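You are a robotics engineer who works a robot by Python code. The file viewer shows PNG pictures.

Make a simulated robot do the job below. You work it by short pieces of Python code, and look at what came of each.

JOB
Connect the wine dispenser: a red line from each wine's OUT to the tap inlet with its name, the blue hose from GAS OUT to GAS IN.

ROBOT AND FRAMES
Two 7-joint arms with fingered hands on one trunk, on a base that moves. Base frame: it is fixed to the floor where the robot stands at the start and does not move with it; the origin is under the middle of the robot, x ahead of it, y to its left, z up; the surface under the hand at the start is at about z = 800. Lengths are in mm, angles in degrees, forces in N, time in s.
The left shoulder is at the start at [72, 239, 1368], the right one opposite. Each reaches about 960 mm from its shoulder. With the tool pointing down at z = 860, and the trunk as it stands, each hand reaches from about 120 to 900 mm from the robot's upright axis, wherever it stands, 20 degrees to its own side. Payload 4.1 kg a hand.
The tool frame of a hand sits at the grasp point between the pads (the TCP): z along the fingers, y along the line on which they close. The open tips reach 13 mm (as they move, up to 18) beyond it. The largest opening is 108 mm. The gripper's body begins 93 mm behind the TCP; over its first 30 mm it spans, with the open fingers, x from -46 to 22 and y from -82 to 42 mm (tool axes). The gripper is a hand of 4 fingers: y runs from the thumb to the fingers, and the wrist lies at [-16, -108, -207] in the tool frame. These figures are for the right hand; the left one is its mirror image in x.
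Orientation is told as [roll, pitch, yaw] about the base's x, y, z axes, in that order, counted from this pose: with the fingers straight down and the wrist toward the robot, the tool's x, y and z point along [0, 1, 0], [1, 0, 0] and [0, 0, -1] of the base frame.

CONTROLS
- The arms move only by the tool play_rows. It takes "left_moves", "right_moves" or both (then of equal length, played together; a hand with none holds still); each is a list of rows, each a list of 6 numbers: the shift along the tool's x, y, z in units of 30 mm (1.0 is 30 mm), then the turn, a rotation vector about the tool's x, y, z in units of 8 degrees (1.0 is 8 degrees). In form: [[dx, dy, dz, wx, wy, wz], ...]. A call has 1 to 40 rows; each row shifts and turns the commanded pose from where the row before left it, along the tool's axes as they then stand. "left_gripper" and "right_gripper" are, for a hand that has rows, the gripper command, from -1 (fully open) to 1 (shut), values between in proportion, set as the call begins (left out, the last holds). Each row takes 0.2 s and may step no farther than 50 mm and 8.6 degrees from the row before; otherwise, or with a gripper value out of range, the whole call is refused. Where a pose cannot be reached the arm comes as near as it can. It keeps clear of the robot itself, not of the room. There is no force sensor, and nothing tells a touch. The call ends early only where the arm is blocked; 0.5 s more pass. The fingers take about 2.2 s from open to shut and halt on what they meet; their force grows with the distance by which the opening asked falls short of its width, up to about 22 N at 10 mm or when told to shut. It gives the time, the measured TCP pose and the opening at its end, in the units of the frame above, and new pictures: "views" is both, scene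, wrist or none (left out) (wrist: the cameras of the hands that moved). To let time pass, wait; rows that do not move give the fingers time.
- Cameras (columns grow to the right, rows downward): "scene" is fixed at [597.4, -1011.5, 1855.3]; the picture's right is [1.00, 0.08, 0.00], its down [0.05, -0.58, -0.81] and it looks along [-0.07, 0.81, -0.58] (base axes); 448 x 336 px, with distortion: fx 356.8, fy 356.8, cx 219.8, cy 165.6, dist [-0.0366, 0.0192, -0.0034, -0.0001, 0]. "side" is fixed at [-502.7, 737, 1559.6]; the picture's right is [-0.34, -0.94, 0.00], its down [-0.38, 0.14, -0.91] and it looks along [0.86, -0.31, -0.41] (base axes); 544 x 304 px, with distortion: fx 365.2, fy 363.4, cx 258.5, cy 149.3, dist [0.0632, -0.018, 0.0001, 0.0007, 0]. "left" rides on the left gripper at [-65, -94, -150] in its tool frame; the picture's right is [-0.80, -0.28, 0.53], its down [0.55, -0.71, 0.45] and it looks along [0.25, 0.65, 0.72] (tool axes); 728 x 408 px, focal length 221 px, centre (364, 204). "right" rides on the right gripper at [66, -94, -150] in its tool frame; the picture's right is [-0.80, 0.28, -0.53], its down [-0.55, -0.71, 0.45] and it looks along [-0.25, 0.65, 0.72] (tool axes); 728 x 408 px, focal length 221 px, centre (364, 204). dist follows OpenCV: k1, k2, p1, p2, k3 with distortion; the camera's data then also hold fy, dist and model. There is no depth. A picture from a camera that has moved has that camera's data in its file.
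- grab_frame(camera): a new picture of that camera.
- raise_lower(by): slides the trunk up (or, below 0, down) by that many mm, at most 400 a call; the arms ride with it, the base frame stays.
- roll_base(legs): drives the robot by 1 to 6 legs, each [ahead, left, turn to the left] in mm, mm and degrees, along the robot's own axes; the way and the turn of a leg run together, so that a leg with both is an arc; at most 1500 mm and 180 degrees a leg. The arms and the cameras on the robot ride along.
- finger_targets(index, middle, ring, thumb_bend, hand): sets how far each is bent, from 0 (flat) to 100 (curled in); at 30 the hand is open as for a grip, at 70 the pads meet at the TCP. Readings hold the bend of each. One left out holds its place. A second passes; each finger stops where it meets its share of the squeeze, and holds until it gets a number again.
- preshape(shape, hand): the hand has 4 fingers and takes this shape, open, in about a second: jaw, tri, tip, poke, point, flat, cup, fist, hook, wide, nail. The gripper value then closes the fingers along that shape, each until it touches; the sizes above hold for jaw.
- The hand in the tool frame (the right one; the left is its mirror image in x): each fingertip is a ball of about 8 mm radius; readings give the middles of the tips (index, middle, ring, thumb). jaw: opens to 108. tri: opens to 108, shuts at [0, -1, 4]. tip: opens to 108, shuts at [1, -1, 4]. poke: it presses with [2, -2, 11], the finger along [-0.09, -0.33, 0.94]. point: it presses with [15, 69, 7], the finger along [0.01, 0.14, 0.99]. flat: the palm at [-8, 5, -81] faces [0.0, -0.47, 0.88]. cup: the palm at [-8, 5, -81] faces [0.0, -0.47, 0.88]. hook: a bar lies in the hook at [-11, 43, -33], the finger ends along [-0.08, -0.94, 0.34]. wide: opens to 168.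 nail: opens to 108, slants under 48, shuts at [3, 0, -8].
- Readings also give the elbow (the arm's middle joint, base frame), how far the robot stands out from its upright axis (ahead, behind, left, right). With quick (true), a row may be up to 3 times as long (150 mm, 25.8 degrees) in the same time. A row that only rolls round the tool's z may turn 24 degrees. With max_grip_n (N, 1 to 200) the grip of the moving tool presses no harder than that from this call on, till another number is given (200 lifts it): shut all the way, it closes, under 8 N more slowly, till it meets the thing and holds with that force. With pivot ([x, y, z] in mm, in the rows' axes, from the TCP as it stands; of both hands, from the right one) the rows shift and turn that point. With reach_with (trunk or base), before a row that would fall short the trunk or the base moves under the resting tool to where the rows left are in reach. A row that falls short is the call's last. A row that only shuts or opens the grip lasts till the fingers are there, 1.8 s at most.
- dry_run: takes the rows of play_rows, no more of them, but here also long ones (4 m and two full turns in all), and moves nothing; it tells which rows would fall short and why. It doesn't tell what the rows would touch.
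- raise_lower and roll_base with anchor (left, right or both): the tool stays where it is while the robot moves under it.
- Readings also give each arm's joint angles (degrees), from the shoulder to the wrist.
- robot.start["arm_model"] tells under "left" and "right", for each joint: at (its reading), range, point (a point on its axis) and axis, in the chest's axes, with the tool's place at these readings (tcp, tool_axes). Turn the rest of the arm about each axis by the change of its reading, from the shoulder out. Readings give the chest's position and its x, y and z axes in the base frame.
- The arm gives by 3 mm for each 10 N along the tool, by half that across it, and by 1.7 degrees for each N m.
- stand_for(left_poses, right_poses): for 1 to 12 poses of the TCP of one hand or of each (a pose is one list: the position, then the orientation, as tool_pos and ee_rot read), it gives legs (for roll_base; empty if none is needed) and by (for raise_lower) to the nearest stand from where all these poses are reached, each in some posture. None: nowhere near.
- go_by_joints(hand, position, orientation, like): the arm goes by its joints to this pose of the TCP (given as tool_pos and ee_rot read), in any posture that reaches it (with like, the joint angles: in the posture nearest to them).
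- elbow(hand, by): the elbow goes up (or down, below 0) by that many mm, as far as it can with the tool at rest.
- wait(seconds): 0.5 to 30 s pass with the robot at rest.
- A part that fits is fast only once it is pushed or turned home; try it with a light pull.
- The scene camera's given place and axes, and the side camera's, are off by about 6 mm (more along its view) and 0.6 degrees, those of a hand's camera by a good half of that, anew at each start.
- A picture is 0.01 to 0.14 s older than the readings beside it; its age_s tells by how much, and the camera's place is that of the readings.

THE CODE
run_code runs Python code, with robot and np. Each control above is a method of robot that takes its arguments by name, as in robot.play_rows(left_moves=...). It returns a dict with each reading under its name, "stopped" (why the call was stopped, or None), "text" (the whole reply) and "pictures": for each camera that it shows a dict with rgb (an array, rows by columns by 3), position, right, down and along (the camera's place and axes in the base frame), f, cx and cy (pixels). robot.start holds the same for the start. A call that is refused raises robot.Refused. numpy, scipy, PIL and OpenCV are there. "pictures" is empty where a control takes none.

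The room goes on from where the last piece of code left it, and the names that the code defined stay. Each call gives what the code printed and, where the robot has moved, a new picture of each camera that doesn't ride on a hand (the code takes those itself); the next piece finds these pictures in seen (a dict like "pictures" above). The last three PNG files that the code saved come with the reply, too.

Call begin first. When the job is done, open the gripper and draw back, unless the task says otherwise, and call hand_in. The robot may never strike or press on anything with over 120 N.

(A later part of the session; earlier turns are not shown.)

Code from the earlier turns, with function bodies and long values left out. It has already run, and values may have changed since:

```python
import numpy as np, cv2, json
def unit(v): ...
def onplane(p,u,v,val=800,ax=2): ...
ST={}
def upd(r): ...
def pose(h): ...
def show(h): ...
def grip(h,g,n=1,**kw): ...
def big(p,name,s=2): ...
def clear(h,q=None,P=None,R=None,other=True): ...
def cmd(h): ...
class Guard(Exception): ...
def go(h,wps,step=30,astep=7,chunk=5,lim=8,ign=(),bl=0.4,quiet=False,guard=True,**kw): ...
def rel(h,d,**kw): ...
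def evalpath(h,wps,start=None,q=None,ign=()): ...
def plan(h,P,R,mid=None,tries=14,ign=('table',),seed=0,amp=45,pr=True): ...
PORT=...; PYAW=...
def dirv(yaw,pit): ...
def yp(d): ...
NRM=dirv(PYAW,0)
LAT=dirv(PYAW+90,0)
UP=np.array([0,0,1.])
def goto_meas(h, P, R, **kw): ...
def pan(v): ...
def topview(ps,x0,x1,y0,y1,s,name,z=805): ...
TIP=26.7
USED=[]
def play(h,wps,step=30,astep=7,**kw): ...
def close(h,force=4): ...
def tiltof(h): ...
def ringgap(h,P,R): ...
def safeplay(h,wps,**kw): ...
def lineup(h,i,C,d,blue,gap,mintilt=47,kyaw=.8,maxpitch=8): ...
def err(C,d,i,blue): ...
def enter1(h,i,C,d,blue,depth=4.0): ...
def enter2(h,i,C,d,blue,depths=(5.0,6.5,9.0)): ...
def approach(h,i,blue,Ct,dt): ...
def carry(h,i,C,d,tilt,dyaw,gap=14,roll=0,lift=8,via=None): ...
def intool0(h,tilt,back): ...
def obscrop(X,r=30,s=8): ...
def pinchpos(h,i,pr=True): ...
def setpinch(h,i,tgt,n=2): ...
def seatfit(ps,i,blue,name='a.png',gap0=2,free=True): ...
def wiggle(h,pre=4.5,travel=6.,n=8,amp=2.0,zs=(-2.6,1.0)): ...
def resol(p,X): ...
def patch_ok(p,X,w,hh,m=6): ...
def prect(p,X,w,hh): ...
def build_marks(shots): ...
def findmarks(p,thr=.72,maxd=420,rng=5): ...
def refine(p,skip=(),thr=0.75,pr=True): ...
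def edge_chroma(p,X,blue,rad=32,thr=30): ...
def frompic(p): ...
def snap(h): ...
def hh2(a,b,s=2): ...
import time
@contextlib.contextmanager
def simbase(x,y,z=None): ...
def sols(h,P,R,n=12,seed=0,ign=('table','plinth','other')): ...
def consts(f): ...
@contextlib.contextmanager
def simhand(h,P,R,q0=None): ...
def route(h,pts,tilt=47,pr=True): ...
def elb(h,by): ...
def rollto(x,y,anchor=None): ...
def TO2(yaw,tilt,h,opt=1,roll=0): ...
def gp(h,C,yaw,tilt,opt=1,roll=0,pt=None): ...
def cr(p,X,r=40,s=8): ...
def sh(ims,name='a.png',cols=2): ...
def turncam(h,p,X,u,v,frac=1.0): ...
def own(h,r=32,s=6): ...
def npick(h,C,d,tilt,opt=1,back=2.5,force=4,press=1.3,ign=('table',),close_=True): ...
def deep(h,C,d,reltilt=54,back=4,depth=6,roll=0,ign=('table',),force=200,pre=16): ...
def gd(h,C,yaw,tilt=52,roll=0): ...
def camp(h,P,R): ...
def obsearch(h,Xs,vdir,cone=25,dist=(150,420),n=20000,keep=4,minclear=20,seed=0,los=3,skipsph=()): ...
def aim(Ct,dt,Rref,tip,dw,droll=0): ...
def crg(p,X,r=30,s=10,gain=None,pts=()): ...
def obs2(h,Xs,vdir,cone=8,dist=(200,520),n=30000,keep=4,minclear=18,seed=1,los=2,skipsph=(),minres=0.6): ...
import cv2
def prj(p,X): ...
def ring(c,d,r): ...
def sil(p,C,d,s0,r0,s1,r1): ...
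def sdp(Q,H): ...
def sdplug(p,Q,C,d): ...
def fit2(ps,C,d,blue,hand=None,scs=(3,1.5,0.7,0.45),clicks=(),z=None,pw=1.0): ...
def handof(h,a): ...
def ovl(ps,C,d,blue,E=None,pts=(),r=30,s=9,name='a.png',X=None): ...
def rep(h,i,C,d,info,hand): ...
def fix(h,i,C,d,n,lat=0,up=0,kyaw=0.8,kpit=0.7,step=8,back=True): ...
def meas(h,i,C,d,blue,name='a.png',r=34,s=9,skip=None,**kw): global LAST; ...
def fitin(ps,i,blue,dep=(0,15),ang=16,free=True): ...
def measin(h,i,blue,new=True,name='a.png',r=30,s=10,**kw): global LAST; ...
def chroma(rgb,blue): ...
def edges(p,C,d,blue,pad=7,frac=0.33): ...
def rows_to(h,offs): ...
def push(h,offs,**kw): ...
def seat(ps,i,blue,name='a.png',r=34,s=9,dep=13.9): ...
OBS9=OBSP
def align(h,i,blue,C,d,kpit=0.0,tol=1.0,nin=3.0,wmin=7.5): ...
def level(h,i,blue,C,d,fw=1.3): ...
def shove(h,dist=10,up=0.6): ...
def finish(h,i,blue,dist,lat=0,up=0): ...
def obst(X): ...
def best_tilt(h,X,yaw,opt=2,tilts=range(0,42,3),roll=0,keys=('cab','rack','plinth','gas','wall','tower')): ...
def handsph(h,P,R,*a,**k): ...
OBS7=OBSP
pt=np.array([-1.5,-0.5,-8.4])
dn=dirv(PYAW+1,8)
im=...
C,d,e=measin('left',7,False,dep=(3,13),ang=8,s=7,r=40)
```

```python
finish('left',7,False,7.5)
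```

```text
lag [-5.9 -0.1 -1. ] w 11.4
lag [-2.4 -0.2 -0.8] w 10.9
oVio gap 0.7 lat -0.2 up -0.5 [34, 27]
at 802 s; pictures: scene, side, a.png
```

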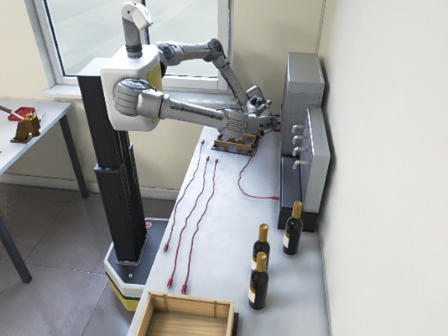

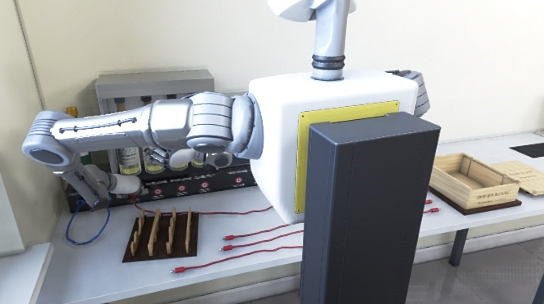

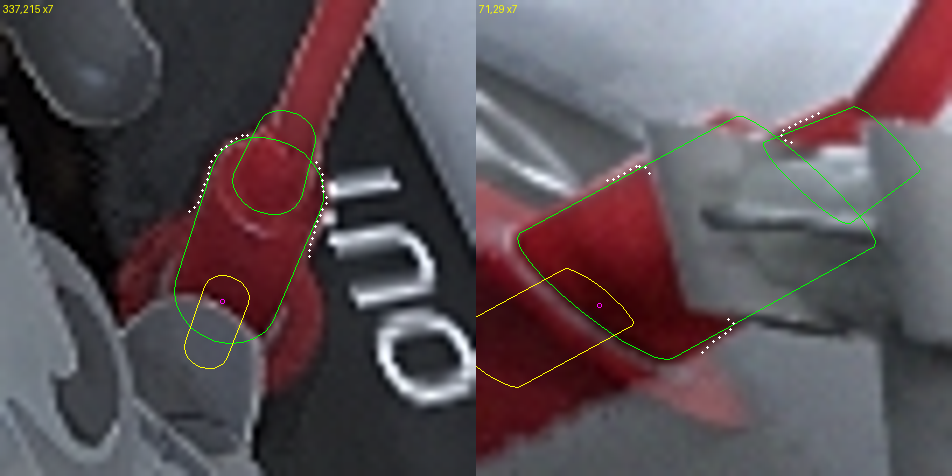

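```python
rel('left',UP*30-NRM*40+LAT*15,ign=('table','plinth'),quiet=True,lim=2)
a=refine(snap('left'),skip=tuple(USED)+(7,)); b=refine(snap('right'),skip=tuple(USED)+(7,))
seat([a,b],7,False,s=8,r=40);
```

```text
refine left ports [4, 5, 6] marks 4 e [ 1.1  0.1  0.6  0.1 -0.1  0. ] med res 0.02 px
refine right ports [] marks 6 e [ 0.3  0.3  0.3  0.  -0.  -0.1] med res 0.08 px
oVio gap -0.6 lat -0.3 up -0.7 [24, 77]
at 803 s; pictures: scene, side, a.png
```

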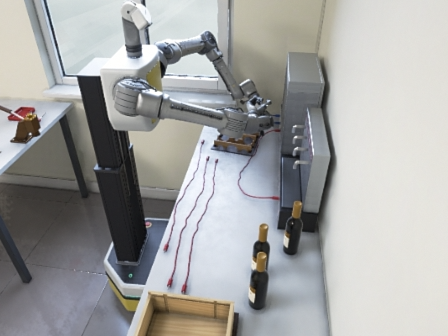

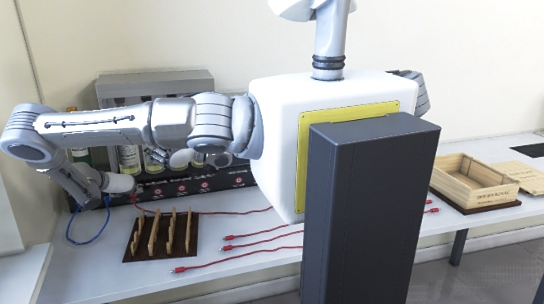

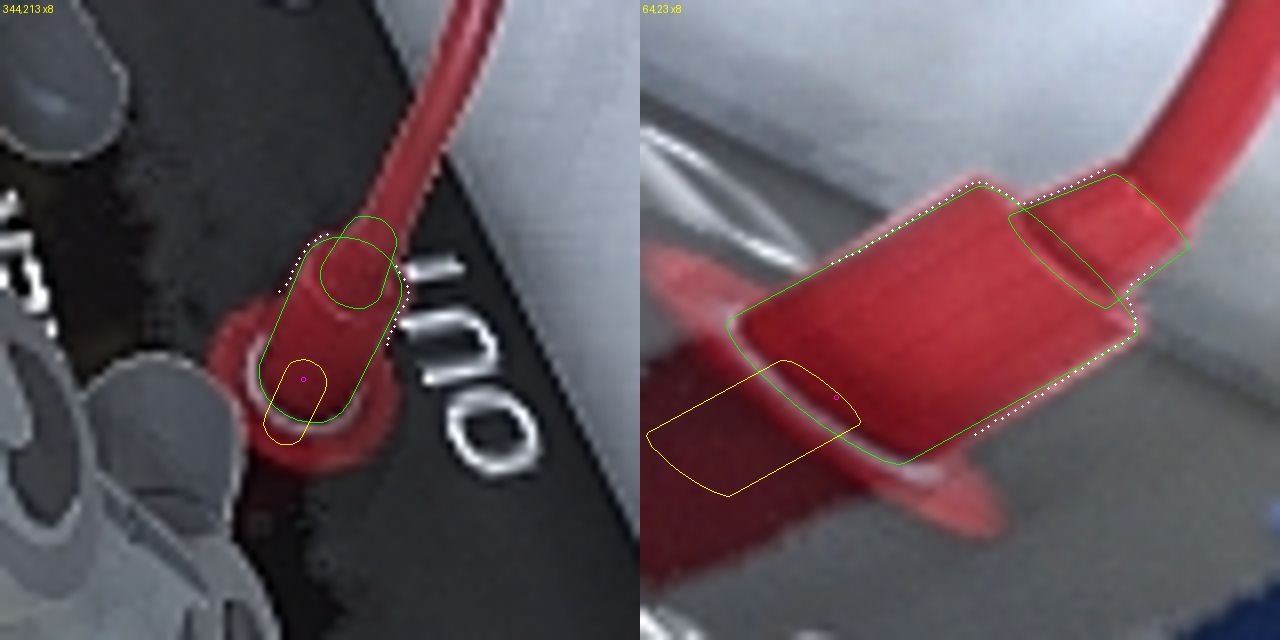

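```python
USED.append(7)
rel('left',UP*50-NRM*40,ign=('table',),quiet=True)
go('right',[(OBS7[0]-LAT*270,OBS7[1])])
go('left',plan('left',*gp('left',[520,560,960],70,20,1)))
pa=refine(snap('left'),skip=tuple(USED)); pb=refine(snap('right'),skip=tuple(USED))
topview([pa],300,820,300,800,1.8,'a.png',805); big(pb,'b.png',1)
```

```text
right [ 681.7  419.  1068.9] [-109.3   10.8  132. ] w 30.3 elb [ 529.   -46.3 1249.8] q [  73.    42.3 -102.2   90.  -121.8  -46.    88.1] t 806.7
   err [1.3 0.8 1.1] [ 0.1  0.  -0.1] {}
plan left {'err': np.float64(0.0), 'marg': np.float64(0.0), 'clear': np.float64(23.0), 'ck': ('wall', 27, 1), 'speed': np.float64(23.0), 'q': array([   2.,   24.,  -38.,  144.,  -11., -101.,   14.]), 'n': np.int64(16), 'endm': np.float64(0.0), 'elb': array([202., 726., 947.])}
left [520.5 564.1 952.3] [ 20.2  -0.1 -19.9] w 26.5 elb [190.5 710.5 941.1] q [   0.    21.3  -36.6  144.   -12.7 -100.8   10.5] t 812.4
   err [-1.6 -0.1 -0.8] [ 0.2 -0.2  0.1] {}
refine left ports [2, 3, 4] marks 0 e [-0.4  0.2 -0.1 -0.1  0.   0. ] med res 0.04 px
refine right ports [4, 5, 6] marks 5 e [-1.3  0.4  0.6 -0.2 -0.1 -0.2] med res 0.20 px
at 812 s; pictures: scene, side, a.png, b.png
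```

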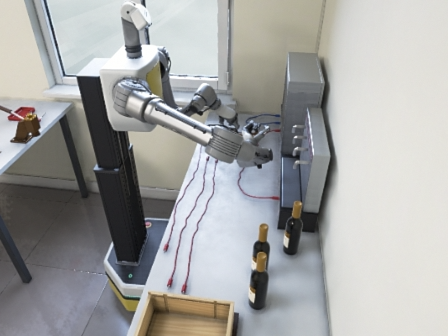

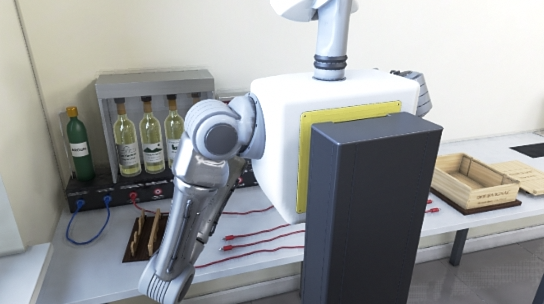

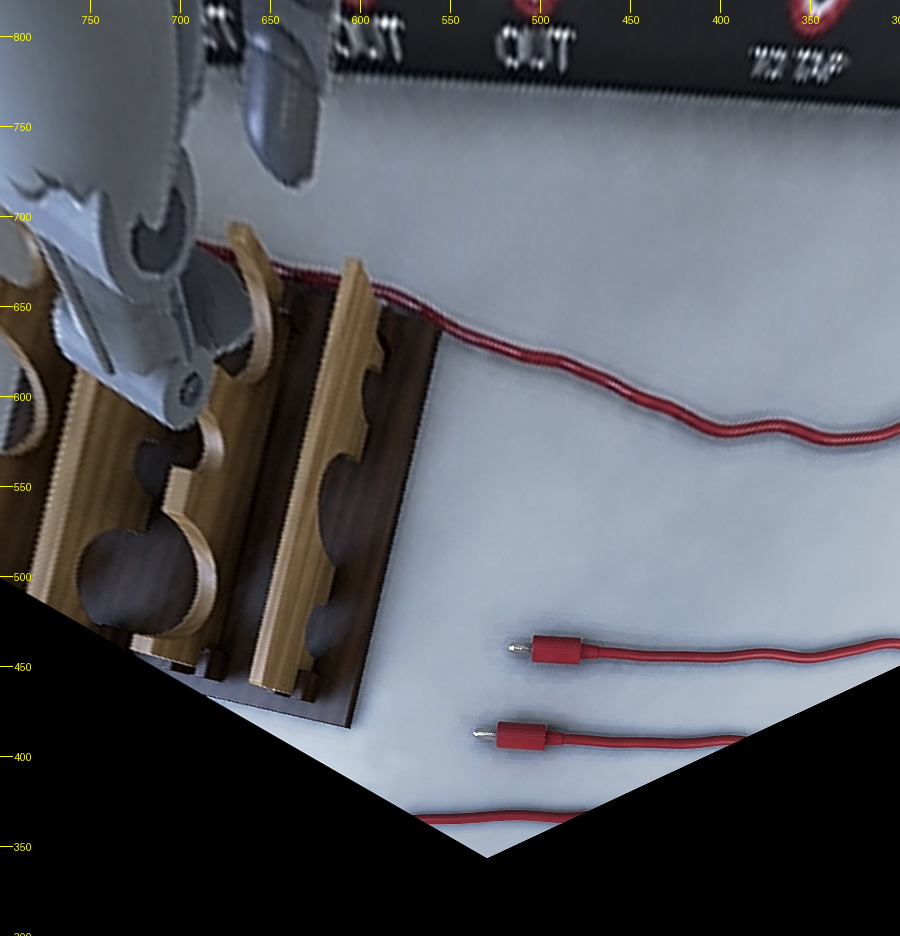

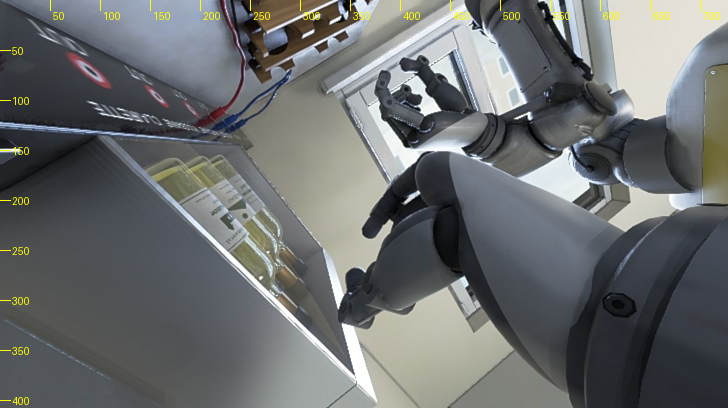

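```python
rollto(0,348,'right'); show('right')
go('left',plan('left',*gp('left',[459,470,875],90,40,1)))
pa=refine(snap('left'),skip=tuple(USED))
C,d,info=fit2([pa],np.array([459,491,807.4]),dirv(89,0),False,z=807.4); print(C,yp(d),info['n']); yaw=yp(d)[0]
def carry1(h,i,C,yaw,tilt,via,back=5,gap=12,dyaw=0,up=0):
    pt=np.array([-1.5 if h=='left' else 1.5,-0.5,-8.4])
    pts=[((C[0],C[1],820),yaw)]+via+[(PORT[i]-NRM*(TIP+back+gap)+UP*up,PYAW+dyaw)]
    return [gp(h,c,y,tilt,1,pt=pt) for c,y in pts]
P,R=gp('left',np.r_[C[:2],809.5]-d*5,yaw,48,1,pt=pt)
W=carry1('left',4,C,yaw,48,[((560,500,825),50),((680,505,832),15)])
e=evalpath('left',[(P+UP*20,R),(P,R)]+W,ign=('table',)); print(e['ck'],round(e['clear']),round(e['marg']),e['q'].round())
ovl([pa],C,d,False,info['E'],r=30,s=6);
```

```text
base None [-6.4, 344.4, -0.1] [-0.4, 348.8, 1304.0]
right [ 680.6  416.4 1069.3] [-109.6   10.8  131.9] w 30.3 elb [ 449.6   -0.1 1260.3] q [  77.    35.1 -104.    68.2 -127.5  -54.5  105.3] t 814.9
plan left {'err': np.float64(0.0), 'marg': np.float64(14.0), 'clear': np.float64(107.0), 'ck': ('rack', 15, 2), 'speed': np.float64(9.0), 'q': array([  4.,  -1., -46., 104., -51., -99.,  21.]), 'n': np.int64(7), 'endm': np.float64(16.0), 'elb': array([113., 559., 925.])}
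left [460.1 474.  870.5] [39.9 -0.1  0. ] w 26.5 elb [125.2 573.5 926.6] q [   5.9    1.8  -49.1  104.8  -48.5 -102.1   23.8] t 817.4
   err [ 0.6 -2.7  0.4] [-0.1 -0.1 -0. ] {}
refine left ports [3, 4, 5] marks 3 e [-0.6 -0.5 -0.5 -0.   0.1 -0. ] med res 0.05 px
[459.1 492.4 807.4] [86.3 -1.1] [63]
('rack', 9, 14) 22 19 [ 49.  44. -83.  76.  14.   2.  -7.]
at 817 s; pictures: scene, side, a.png
```

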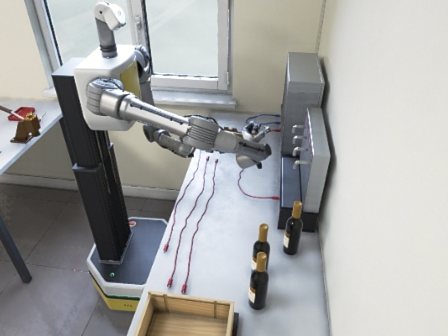

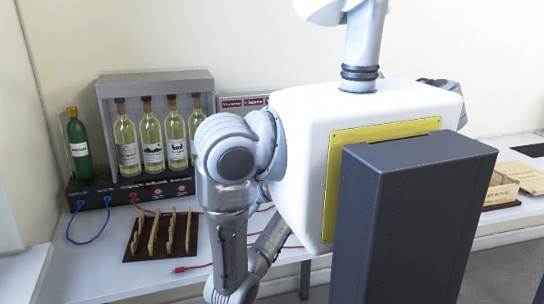

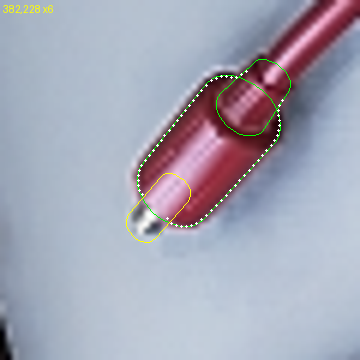

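```python
def npick2(h,C,d,tilt,opt=1,back=5.0,press=1.8,blue=False,ign=('table',),lim=4,name='a.png'):
    yaw=yp(d)[0]; pt=np.array([-1.5 if h=='left' else 1.5,-0.5,-8.4])
    if ST[h+'_shape']!='nail':
        r=robot.preshape(shape='nail',hand=h); upd(r); grip(h,0.48,max_grip_n=200)
    elif abs(ST[h+'_grip_width']-28)>2.5: grip(h,0.48,max_grip_n=200)
    P,R=gp(h,np.array([C[0],C[1],809.5])-dirv(yaw,0)*back,yaw,tilt,opt,pt=pt)
    if np.linalg.norm(cmd(h)[0]-P)>90: go(h,plan(h,P+UP*35,R,pr=False),ign=ign,quiet=True,lim=lim)
    go(h,[(P+UP*20,R)],ign=ign,quiet=True,lim=lim)
    a=refine(snap(h),skip=tuple(USED),pr=False); off=(a['P']-pose(h)[0])*[1,1,0]
    goto_meas(h,P-off+UP*5,R,ign=ign,quiet=True,lim=lim)
    rel(h,-UP*(5+press),ign=ign,step=4,bl=0.7,quiet=True,lim=lim)
    a=refine(snap(h),skip=tuple(USED),pr=False); hd=handof(h,a)
    C2,d2,info=fit2([a],C,d,blue,z=hd[0][2]-2.6); v=C2-hd[0]
    print('off',off.round(1),'lag z %.1f'%(pose(h)[0]-cmd(h)[0])[2],'mid z %.1f'%hd[0][2],'ax %.1f lat %.1f yaw %.1f'%(v@d2,v@unit(np.cross(UP,d2)),yp(d2)[0]-yaw),'map ax %.1f lat %.1f'%((C-hd[0])@dirv(yaw,0),(C-hd[0])@dirv(yaw+90,0)),info['n'])
    ovl([a],C2,d2,blue,info['E'],r=30,s=6,name=name)
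C=np.array([459.3,491.7,807.4]); d=dirv(89,0); yaw=89
npick2('left',C,d,48)
```

```text
off [ 0.  -1.2  0. ] lag z 0.0 mid z 810.2 ax 2.8 lat 2.1 yaw -12.6 map ax 4.3 lat 1.9 [67]
at 820 s; pictures: scene, side, a.png
```

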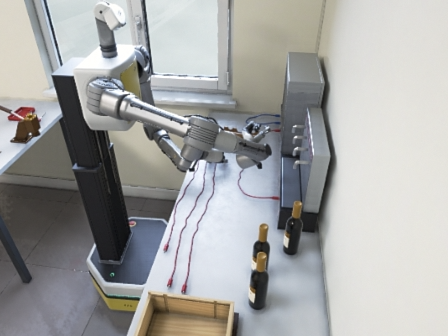

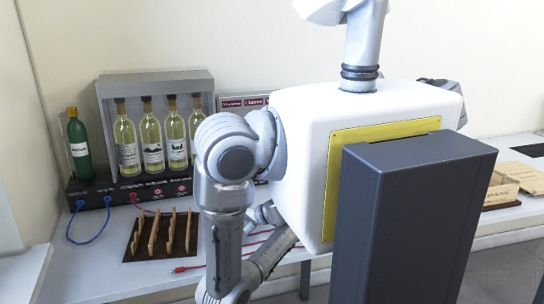

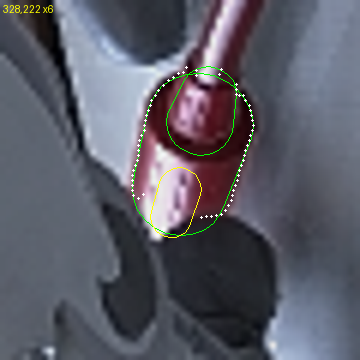

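```python
p0,Ra=cmd('left'); play('left',[(p0-d*1.0+dirv(yaw+90,0)*1.2-UP*1.6,Ra)],step=5); print((pose('left')[0]-cmd('left')[0]).round(1))
close('left',4)
W=carry1('left',4,C,yaw,48,[((560,500,825),50),((680,505,832),15)],dyaw=-1,up=-1)
go('left',W,ign=('table',),chunk=40,step=20,astep=7,lim=2)
C,d,e=meas('left',4,PORT[4]-NRM*(TIP+11),dirv(PYAW+2,8),False,r=45,s=6)
```

```text
[ 0.8 -0.6  2.4]
closed 9.4 t 821.4
left [739.9 503.3 834.8] [ 48.    0.1 -94.6] w 10.3 elb [ 348.8  796.8 1135.2] q [ 49.   44.8 -83.6  76.4  11.8   2.7  -6.1] t 826.0
   err [-0.2 -0.1  0.1] [ 0.1 -0.   0. ] {'plinth': (36, 14), 'table': (31, 14), 'rack': (24, 0)}
t 826.0 w 10.3 tip n -12.5 lat -0.1 up 1.4 | yaw 6.4 pit 10.7 | off ax 4.5 lat 0.7 up -4.1 [53, 21] [ 0.1 -0.1]
at 827 s; pictures: scene, side, a.png
```

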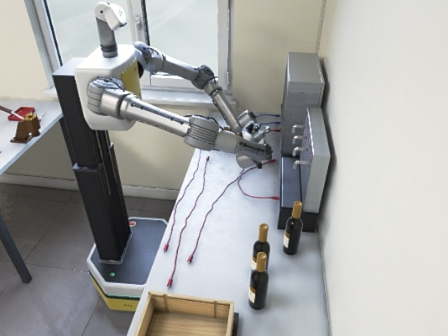

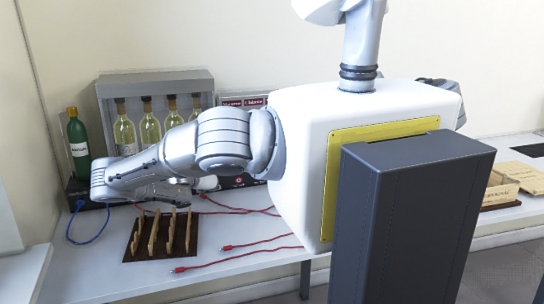

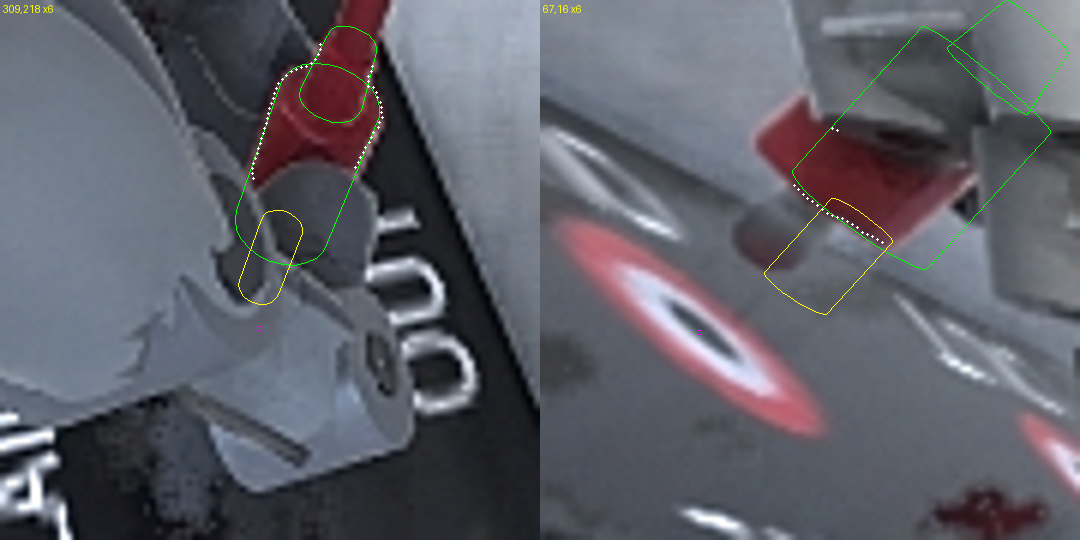

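```python
_fit2=fit2
def score(ps,E,C,d,w=1.0):
    sc=0
    for p,Q in zip(ps,E):
        if len(Q): s=sdplug(p,Q,C,d); sc+=np.exp(-(s/w)**2).sum()
    return sc
def fit3(ps,C,d,blue,hand=None,scs=(2,1.1,0.7,0.45),**kw):
    E=[edges(p,C,d,blue,pad=12)[::2] for p in ps]; y,pt_=yp(d); cand=[]
    for du in (-4,-2,0,2,4):
        for dp in (-7,0,7):
            for dy in (-5,0,5):
                for dn in (-2.5,0,2.5):
                    dd=dirv(y+dy,pt_+dp); Cc=C+UP*du+d*dn
                    cand.append((score(ps,E,Cc,dd,1.6),Cc,dd))
    cand.sort(key=lambda a:-a[0]); best=None
    for sc,Cc,dd in [cand[0],cand[2],(0,C,d)]:
        C1,d1,info=_fit2(ps,Cc,dd,blue,hand,scs=scs,**kw); s=score(ps,E,C1,d1,0.7)
        if best is None or s>best[0]: best=(s,C1,d1,info)
    return best[1:]
def meas(h,i,C,d,blue,name='a.png',r=34,s=9,skip=None,new=True,**kw):
    global LAST
    o='left' if h=='right' else 'right'
    sk=tuple(USED)+((i,) if (C+d*TIP-PORT[i])@NRM>-7 else ()) if skip is None else skip
    if new: a=refine(snap(h),skip=sk,pr=False); b=refine(snap(o),skip=sk,pr=False)
    else: a,b,_=LAST
    hd=handof(h,a)
    C,d,info=fit3([a,b],C,d,blue,hd,**kw); e=rep(h,i,C,d,info,hd)
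    LAST=(a,b,ovl([a,b],C,d,blue,info['E'],[PORT[i]],r=r,s=s,name=name,X=PORT[i]-NRM*16))
    return C,d,e
t0=time.time(); C,d,e=meas('left',4,C,d,False,r=45,s=6,new=False); print(time.time()-t0)
```

```text
t 826.0 w 10.3 tip n -11.4 lat -3.9 up -1.0 | yaw 0.7 pit 6.9 | off ax 5.2 lat 0.1 up -4.6 [51, 19] [ 0.1 -0. ]
3.1757545471191406
at 827 s; pictures: a.png
```

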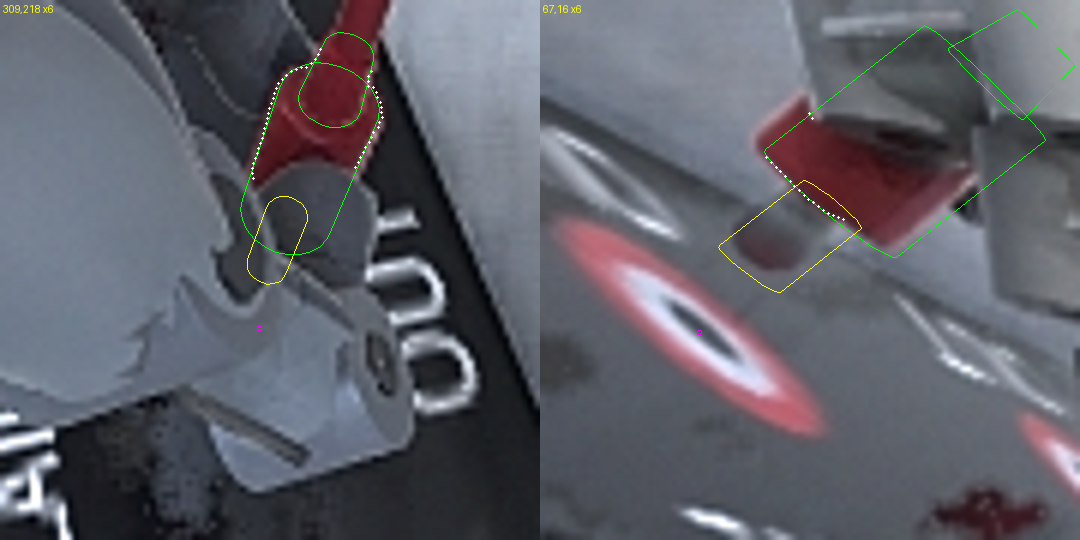

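```python
a,b,_=LAST
print((a['P']-a['P0']).round(1),a['nl'],(b['P']-b['P0']).round(1),b['nl'],(a['P']-pose('left')[0]).round(1))
hd=handof('left',a)
C,d,info=_fit2([a,b],C-UP*1.5,d,False,hd,scs=(2,1.1,0.7,0.45),clicks=[(1,25.5,67+(755-540)/6-0.5,16+254/6-0.5)]); rep('left',4,C,d,info,hd)
C,d,info=_fit2([a,b],C,d,False,hd,scs=(1,0.8,0.7,0.45)); rep('left',4,C,d,info,hd)
ovl([a,b],C,d,False,info['E'],[PORT[4]],r=45,s=6,X=PORT[4]-NRM*16);
```

```text
[-0.5 -0.5 -0.3] 7 [ 0.6 -0.4 -0. ] 4 [ 0.4 -1.5  0.9]
t 826.0 w 10.3 tip n -12.1 lat -3.6 up -2.0 | yaw 4.4 pit 7.1 | off ax 4.4 lat -1.6 up -5.6 [48, 55] [ 0.2 -0.1]
t 826.0 w 10.3 tip n -11.2 lat -5.8 up -2.2 | yaw -1.7 pit 5.6 | off ax 5.5 lat -0.5 up -5.0 [51, 44] [ 0.1 -0.2]
at 827 s; pictures: a.png
```

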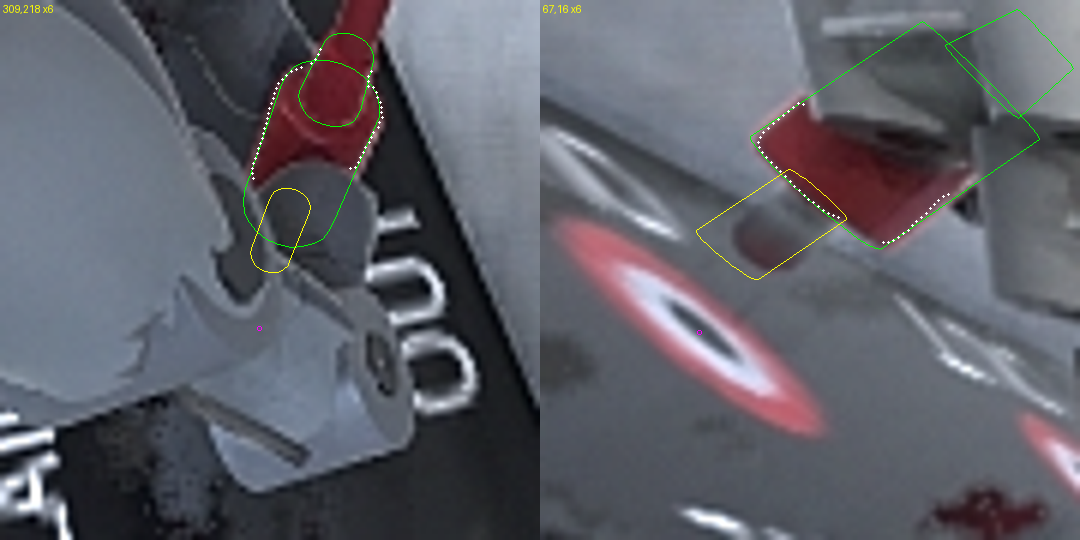

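```python
d=dirv(PYAW+2.5,6.8); C=PORT[4]+NRM*-11.8+LAT*-4.3+UP*-2.0-d*TIP
C,d=fix('left',4,C,d,-2.5,kyaw=0.6,kpit=0.0)
C,d,e=meas('left',4,C,d,False,skip=tuple(USED),r=36,s=8)
```

```text
t 828.4 w 0.0 tip n -10.4 lat 1.0 up -1.6 | yaw -8.2 pit 22.7 | off ax -5.1 lat 2.4 up -10.6 [11, 18] [ 0. -0.]
at 828 s; pictures: scene, side, a.png
```

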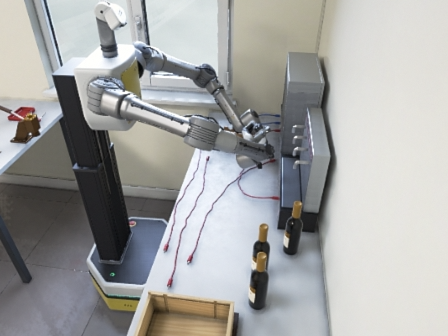

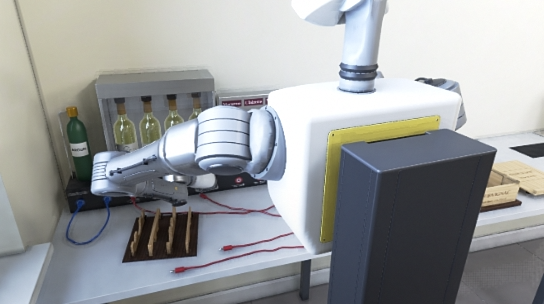

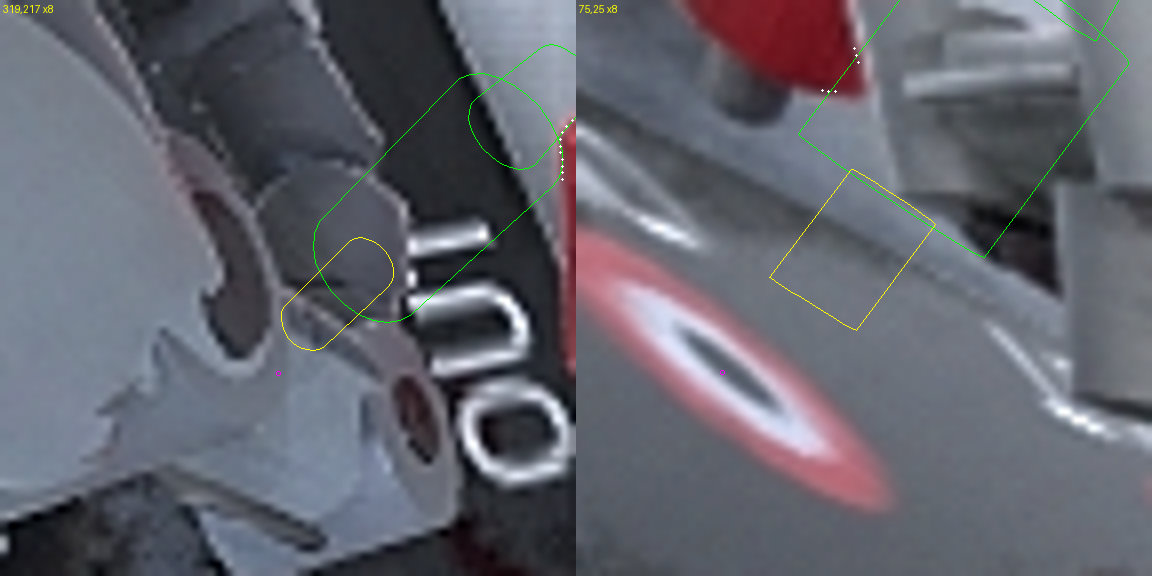

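```python
grip('left',0.48,max_grip_n=200)
go('left',[gp('left',[690,540,920],10,35,1)],quiet=True)
OBSP=(OBS9[0]-LAT*450,OBS9[1])
go('right',plan('right',*OBSP))
pa=refine(snap('left'),skip=tuple(USED)); topview([pa],560,810,380,640,3,'a.png',806)
pb=refine(snap('right'),skip=tuple(USED)); big(pb,'b.png',1)
```

```text
plan right {'err': np.float64(0.0), 'marg': np.float64(1.0), 'clear': np.float64(62.0), 'ck': ('tower', 15, 9), 'speed': np.float64(7.0), 'q': array([  69.,   44., -106.,   51., -121.,  -84.,  171.]), 'n': np.int64(10), 'endm': np.float64(1.0), 'elb': array([ 415.,  -69., 1227.])}
right [ 721.4  213.2 1055.2] [-90.1 -45.1 136.7] w 30.3 elb [ 413.1  -71.7 1227.2] q [  68.4   44.4 -105.9   51.  -121.3  -84.6  171.4] t 834.4
   err [ 4.1 -0.  -0.5] [0.2 0.1 0.3] {}
refine left ports [2, 3, 4, 5] marks 14 e [ 0.6 -0.8 -0.3 -0.   0.  -0. ] med res 0.05 px
refine right ports [4] marks 6 e [-1.5  2.2  0.2 -0.2  0.  -0.2] med res 0.05 px
at 834 s; pictures: scene, side, a.png, b.png
```

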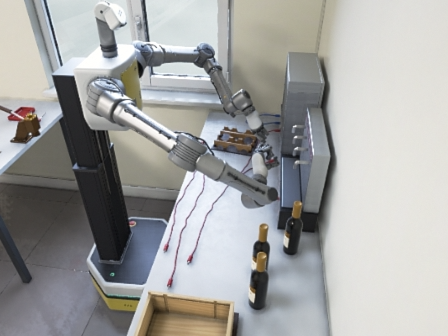

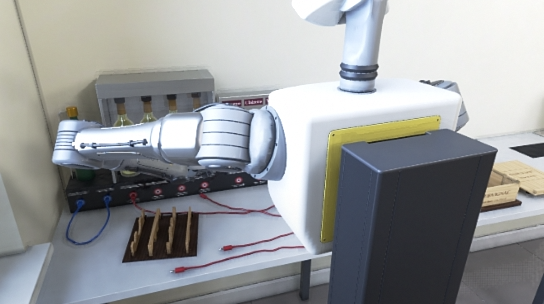

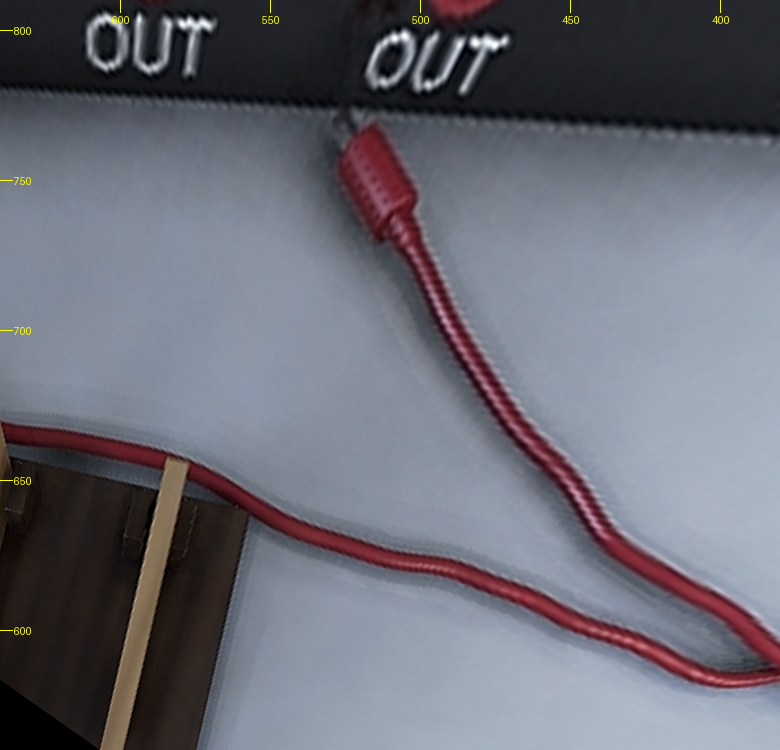

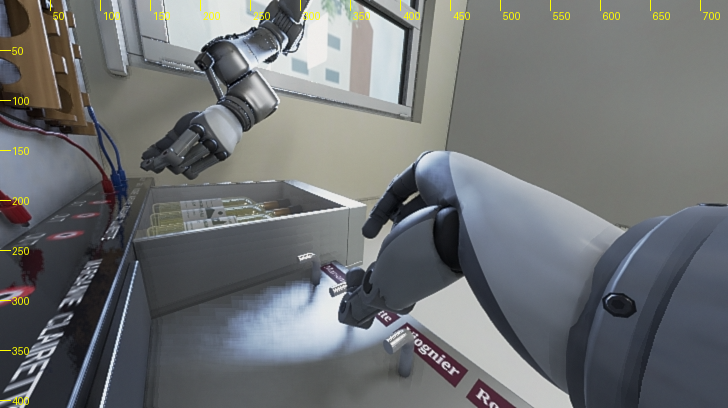

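```python
C,d,info=fit3([pa],np.array([749,514,807.4]),dirv(27,0),False,z=807.4); print(C,yp(d),info['n']); yaw=yp(d)[0]
for yw in (yaw,yaw-10):
    print([(tl,best_tilt('left',np.r_[C[:2],809.5]-d*5,yw,2,tilts=[tl])[0]) for tl in (24,28,32,36)])
go('left',[gp('left',[640,560,960],60,10,1)],quiet=True)
elb('left',-200)
go('left',plan('left',*gp('left',[700,510,900],10,30,2)))
```

```text
[747.1 515.  807.4] [29.  -0.6] [70]
[(24, np.float64(0.6)), (28, np.float64(6.8)), (32, np.float64(13.1)), (36, np.float64(16.1))]
[(24, np.float64(8.6)), (28, np.float64(14.5)), (32, np.float64(19.6)), (36, np.float64(19.5))]
elbow None [268.3, 760.7, 1023.5] [ 26.  32. -28. 113.  27. -81.  11.] dp [-0.1  0.4 -1.2] {}
plan left {'err': np.float64(0.0), 'marg': np.float64(15.0), 'clear': np.float64(65.0), 'ck': ('plinth', 15, 20), 'speed': np.float64(7.0), 'q': array([ 34.,  -8., -18.,  65., -41., -99., 132.]), 'n': np.int64(21), 'endm': np.float64(15.0), 'elb': array([ 298.,  501., 1004.])}
left [701.5 510.4 891.8] [-30.   -0.3  99.8] w 28.8 elb [ 310.3  539.6 1002.6] q [  35.4   -1.2  -28.5   68.7  -29.7 -105.2  137.6] t 845.7
   err [-0.7 -0.5 -0.2] [ 0.3  0.1 -0.2] {}
at 846 s; pictures: scene, side
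```

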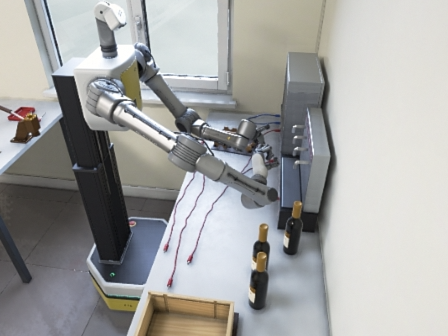

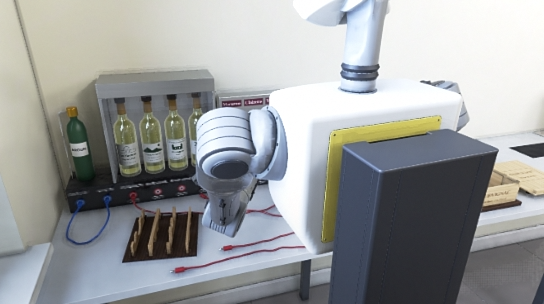

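```python
pa=refine(snap('left'),skip=tuple(USED))
C,d,info=fit3([pa],C,d,False,z=807.4); print(C,yp(d),info['n']); yaw=yp(d)[0]
P,R=gp('left',np.r_[C[:2],809.5]-d*5,yaw,31,2,pt=pt)
e=evalpath('left',[(P+UP*20,R),(P,R)],ign=('table',)); print(e['ck'],round(e['clear']),round(e['marg']),e['q'].round())
if e['marg']>3: npick2('left',C,d,31,opt=2,press=2.5)
```

```text
refine left ports [4, 5, 6] marks 3 e [-0.2 -0.4 -0.6 -0.1 -0.  -0.1] med res 0.09 px
[746.7 515.  807.4] [29.6 -0.4] [86]
('cab', 0, 2) 11 0 [ 60.  -7. -62.  11.  20. -85. 172.]
at 846 s; pictures: none, as the robot has not moved
```

```python
rollto(85,300,'both'); show('left'); show('right')
pa=refine(snap('left'),skip=tuple(USED))
e=evalpath('left',[(P+UP*20,R),(P,R)],ign=('table',)); print(e['ck'],round(e['clear']),round(e['marg']),e['q'].round())
if e['marg']>3: npick2('left',C,d,31,opt=2,press=2.5)
```

```text
base None [88.8, 304.2, -0.1] [93.0, 302.8, 1304.4]
left [701.6 510.6 891.8] [-30.   -0.3  99.7] w 28.8 elb [324.2 535.2 958.4] q [  21.3    2.8  -30.3   90.6  -35.  -111.2  131.5] t 848.7
right [ 720.4  211.5 1055.2] [-90.1 -45.2 136.5] w 30.3 elb [ 484.5 -151.9 1246.9] q [  68.1   51.3 -106.9   76.2 -119.9  -76.7  154. ] t 848.7
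refine left ports [4, 5, 6] marks 1 e [-0.6 -0.5 -0.9 -0.1  0.  -0. ] med res 0.09 px
('cab', 0, 2) 11 9 [  32.   -4.  -23.   55.  -32. -104.  157.]
off [ 0.1  0.2 -0. ] lag z 0.7 mid z 810.0 ax 6.4 lat 0.1 yaw 3.9 map ax 4.8 lat 1.4 [35]
at 853 s; pictures: scene, side, a.png
```

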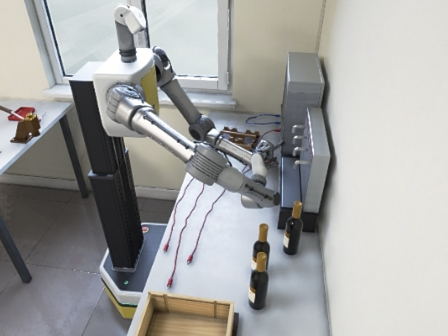

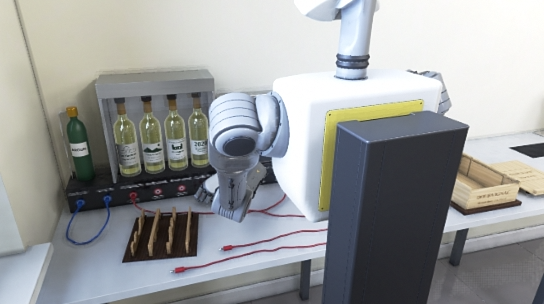

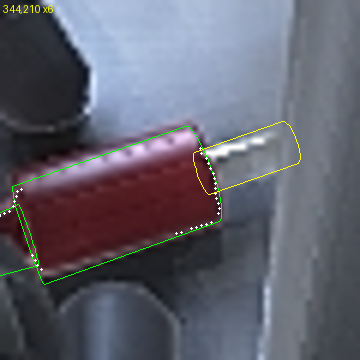

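```python
def chroma(rgb,blue):
    a=rgb.astype(np.float32); return np.maximum(a[...,2]-1.25*(a[...,0]+a[...,1])/2 if blue else a[...,0]-1.04*a[...,1],-4)
def carry2(h,i,C,yaw,tilt,via=(),back=5,gap=9,dyaw=-2,up=0):
    pt=np.array([-1.5 if h=='left' else 1.5,-0.5,-8.4])
    pts=list(via)+[(PORT[i]-NRM*(TIP+back+gap)+UP*up,PYAW+dyaw)]
    return [gp(h,c,y,tilt,2,pt=pt) for c,y in pts]
p0,Ra=cmd('left'); play('left',[(p0-UP*0.8,Ra)],step=5)
close('left',4)
W=carry2('left',4,C,yaw,31,[(C-d*14+UP*8,yaw),((731,507,830),8)])
go('left',W,ign=('table',),chunk=40,step=14,astep=6,lim=2,quiet=True)
C,d,e=meas('left',4,PORT[4]-NRM*(TIP+9)-UP*2,dirv(PYAW+1,6),False,r=36,s=8)
```

```text
closed 12.7 t 855.3
t 857.3 w 12.2 tip n -9.7 lat -0.6 up 1.5 | yaw 1.5 pit 9.1 | off ax 5.4 lat -0.1 up -2.2 [86, 44] [0.3 0. ]
at 858 s; pictures: scene, side, a.png
```

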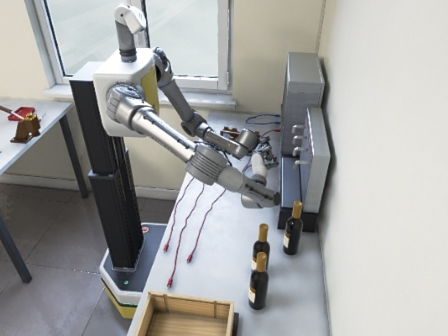

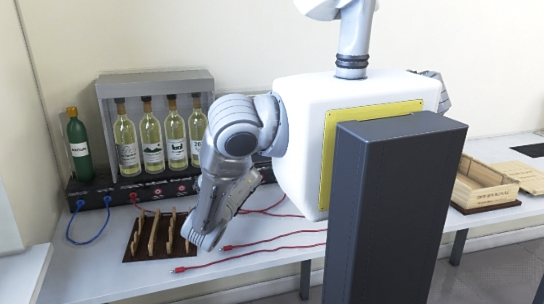

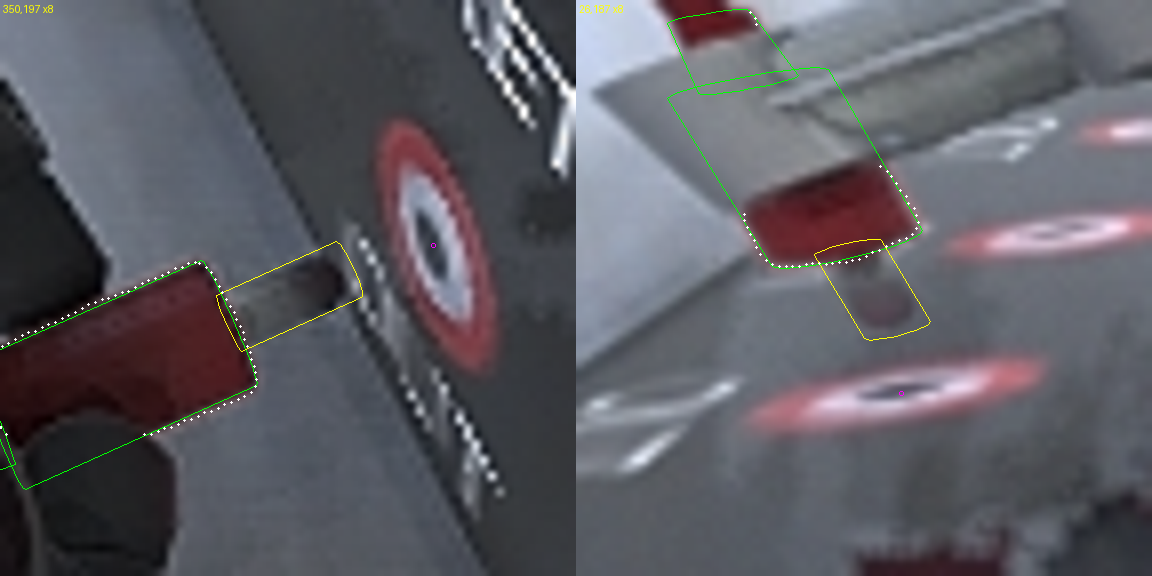

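```python
def insert(h,i,blue,C,d,kpit=0.15,dist=9.5):
    ims=[]
    def out(): sh(ims[-6:],cols=6 if len(ims)>4 else 4)
    for k in range(3):
        C,d=fix(h,i,C,d,-2.5,kpit=kpit if k==0 else 0,kyaw=0.8 if k==0 else 0.3)
        C,d,e=meas(h,i,C,d,blue,skip=tuple(USED),name=None,s=4); ims+=LAST[2]
        if ST[h+'_grip_width']<7.5: out(); raise Guard('width')
        if max(abs(e[1]),abs(e[2]))<1.7: break
    else: out(); raise Guard('not aligned')
    C,d=fix(h,i,C,d,4.2,kyaw=0,kpit=0,step=8)
    C,d,e=meas(h,i,C,d,blue,name=None,s=4); ims+=LAST[2]
    if not(e[0]>2.3 and max(abs(e[1]),abs(e[2]))<2.0): out(); raise Guard('not in')
    C,d,e=level(h,i,blue,C,d,fw=1.2); ims+=[x.resize((272,272)) for x in LAST[2]]
    if not(e[0]>2.5 and max(abs(e[1]),abs(e[2]))<2.3 and abs(yp(d)[1])<6): out(); raise Guard('not level')
    u=np.clip((yp(d)[1]-1)*0.4,0,1.5); la=np.clip((yp(d)[0]-PYAW)*0.3,-1.2,1.2)
    push(h,[(0.3,la*.3,u*.3),(1.2,la*.7,u*.7)]+[(x,la,u) for x in list(np.arange(3,dist,2.))+[dist]],**{h+'_gripper':1},max_grip_n=200)
    C,d,e=measin(h,i,blue,dep=(3,13),ang=8,name=None,s=4,r=34); ims+=LAST[2]; out()
    return C,d,e
C,d,e=insert('left',4,False,C,d)
print({k:(round(v[0]),v[1]) for k,v in clear('left').items() if v[0]<25})
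```

```text
t 862.8 w 10.4 tip n -1.5 lat 4.2 up -8.3 | yaw 5.5 pit 3.7 | off ax 5.9 lat 0.5 up -9.3 [74, 60] [0.2 0.1]
t 867.0 w 0.0 tip n -6.4 lat -4.3 up 8.3 | yaw -0.9 pit 4.6 | off ax 1.3 lat -0.7 up 0.4 [27, 9] [-0.2  0. ]
Traceback (most recent call last):
  File "code213", line 19, in <module>
    C,d,e=insert('left',4,False,C,d)
          ~~~~~~^^^^^^^^^^^^^^^^^^^^
  File "code213", line 7, in insert
    if ST[h+'_grip_width']<7.5: out(); raise Guard('width')
                                       ^^^^^^^^^^^^^^^^^^^^
Guard: width
at 867 s; pictures: scene, side, a.png
```

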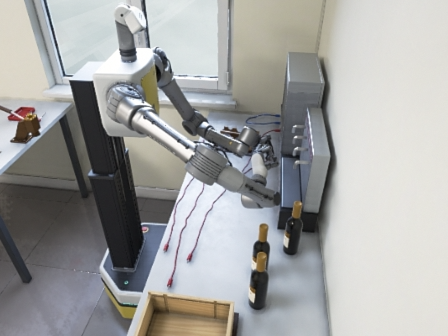

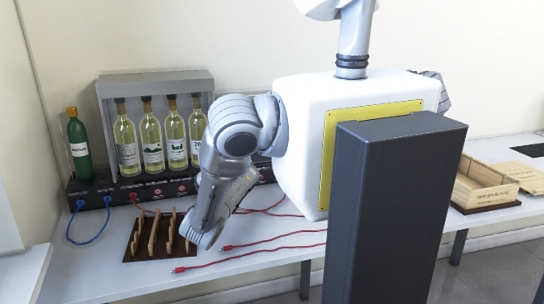

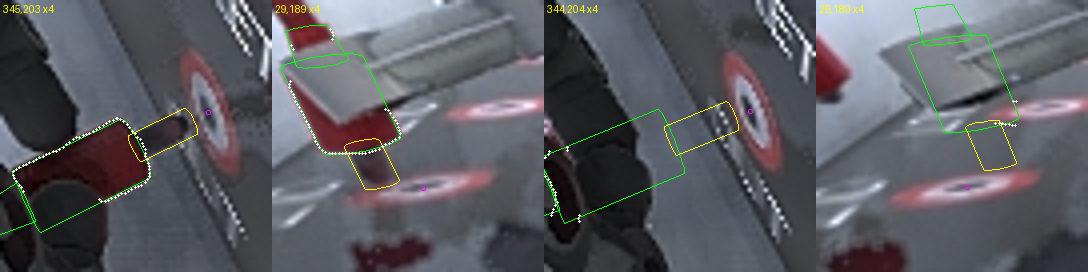

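```python
grip('left',0.48,max_grip_n=200)
go('left',[gp('left',[715,510,880],10,30,2)],quiet=True,ign=('table',))
pa=refine(snap('left'),skip=tuple(USED))
def findplug(p,X0,blue,rad=45,yaws=range(-180,180,12),z=807.4):
    X0=np.array(X0,float); uv=prj(p,X0)[0]; k=int(rad*221/((X0-p['position'])@p['along']))+8
    x0,y0=max(0,int(uv[0])-k),max(0,int(uv[1])-k); c=chroma(p['rgb'][y0:int(uv[1])+k,x0:int(uv[0])+k],blue)
    m=(c>0.35*np.percentile(c,99)).astype(np.uint8); dtm=cv2.distanceTransform(m,cv2.DIST_L2,3); dtm=cv2.GaussianBlur(dtm,(0,0),2)
    best=None
    for it in range(3):
        v,u=np.unravel_index(dtm.argmax(),dtm.shape); cv2.circle(dtm,(int(u),int(v)),14,0,-1)
        try: X=np.array(onplane(p,u+x0,v+y0,z))
        except Exception: continue
        if np.linalg.norm(X-X0)>rad*1.3 or (X-PORT[0])@NRM>-8: continue
        E=[edges(p,X,dirv(0,0),blue,pad=25)[::2]]
        c_=max(((score([p],E,X+dirv(y,0)*s,dirv(y,0),1.3),y,s) for y in yaws for s in (-5,-2.5,0,2.5,5)))
        if best is None or c_[0]>best[0]: best=(c_[0],X+dirv(c_[1],0)*c_[2],dirv(c_[1],0))
    C,d,info=_fit2([p],best[1],best[2],blue,z=z,scs=(2,1.2,0.7,0.45)); print('plug',C.round(1),yp(d).round(1),info['n'])
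    ovl([p],C,d,blue,info['E'],r=50,s=4); return C,d
C,d=findplug(pa,[745,515,807.4],False,yaws=range(-20,90,8))
```

```text
refine left ports [4, 5, 6] marks 3 e [-0.3 -0.8 -0.2 -0.2  0.  -0. ] med res 0.04 px
plug [739.8 533.7 807.4] [39.8 -0.9] [68]
at 869 s; pictures: scene, side, a.png
```

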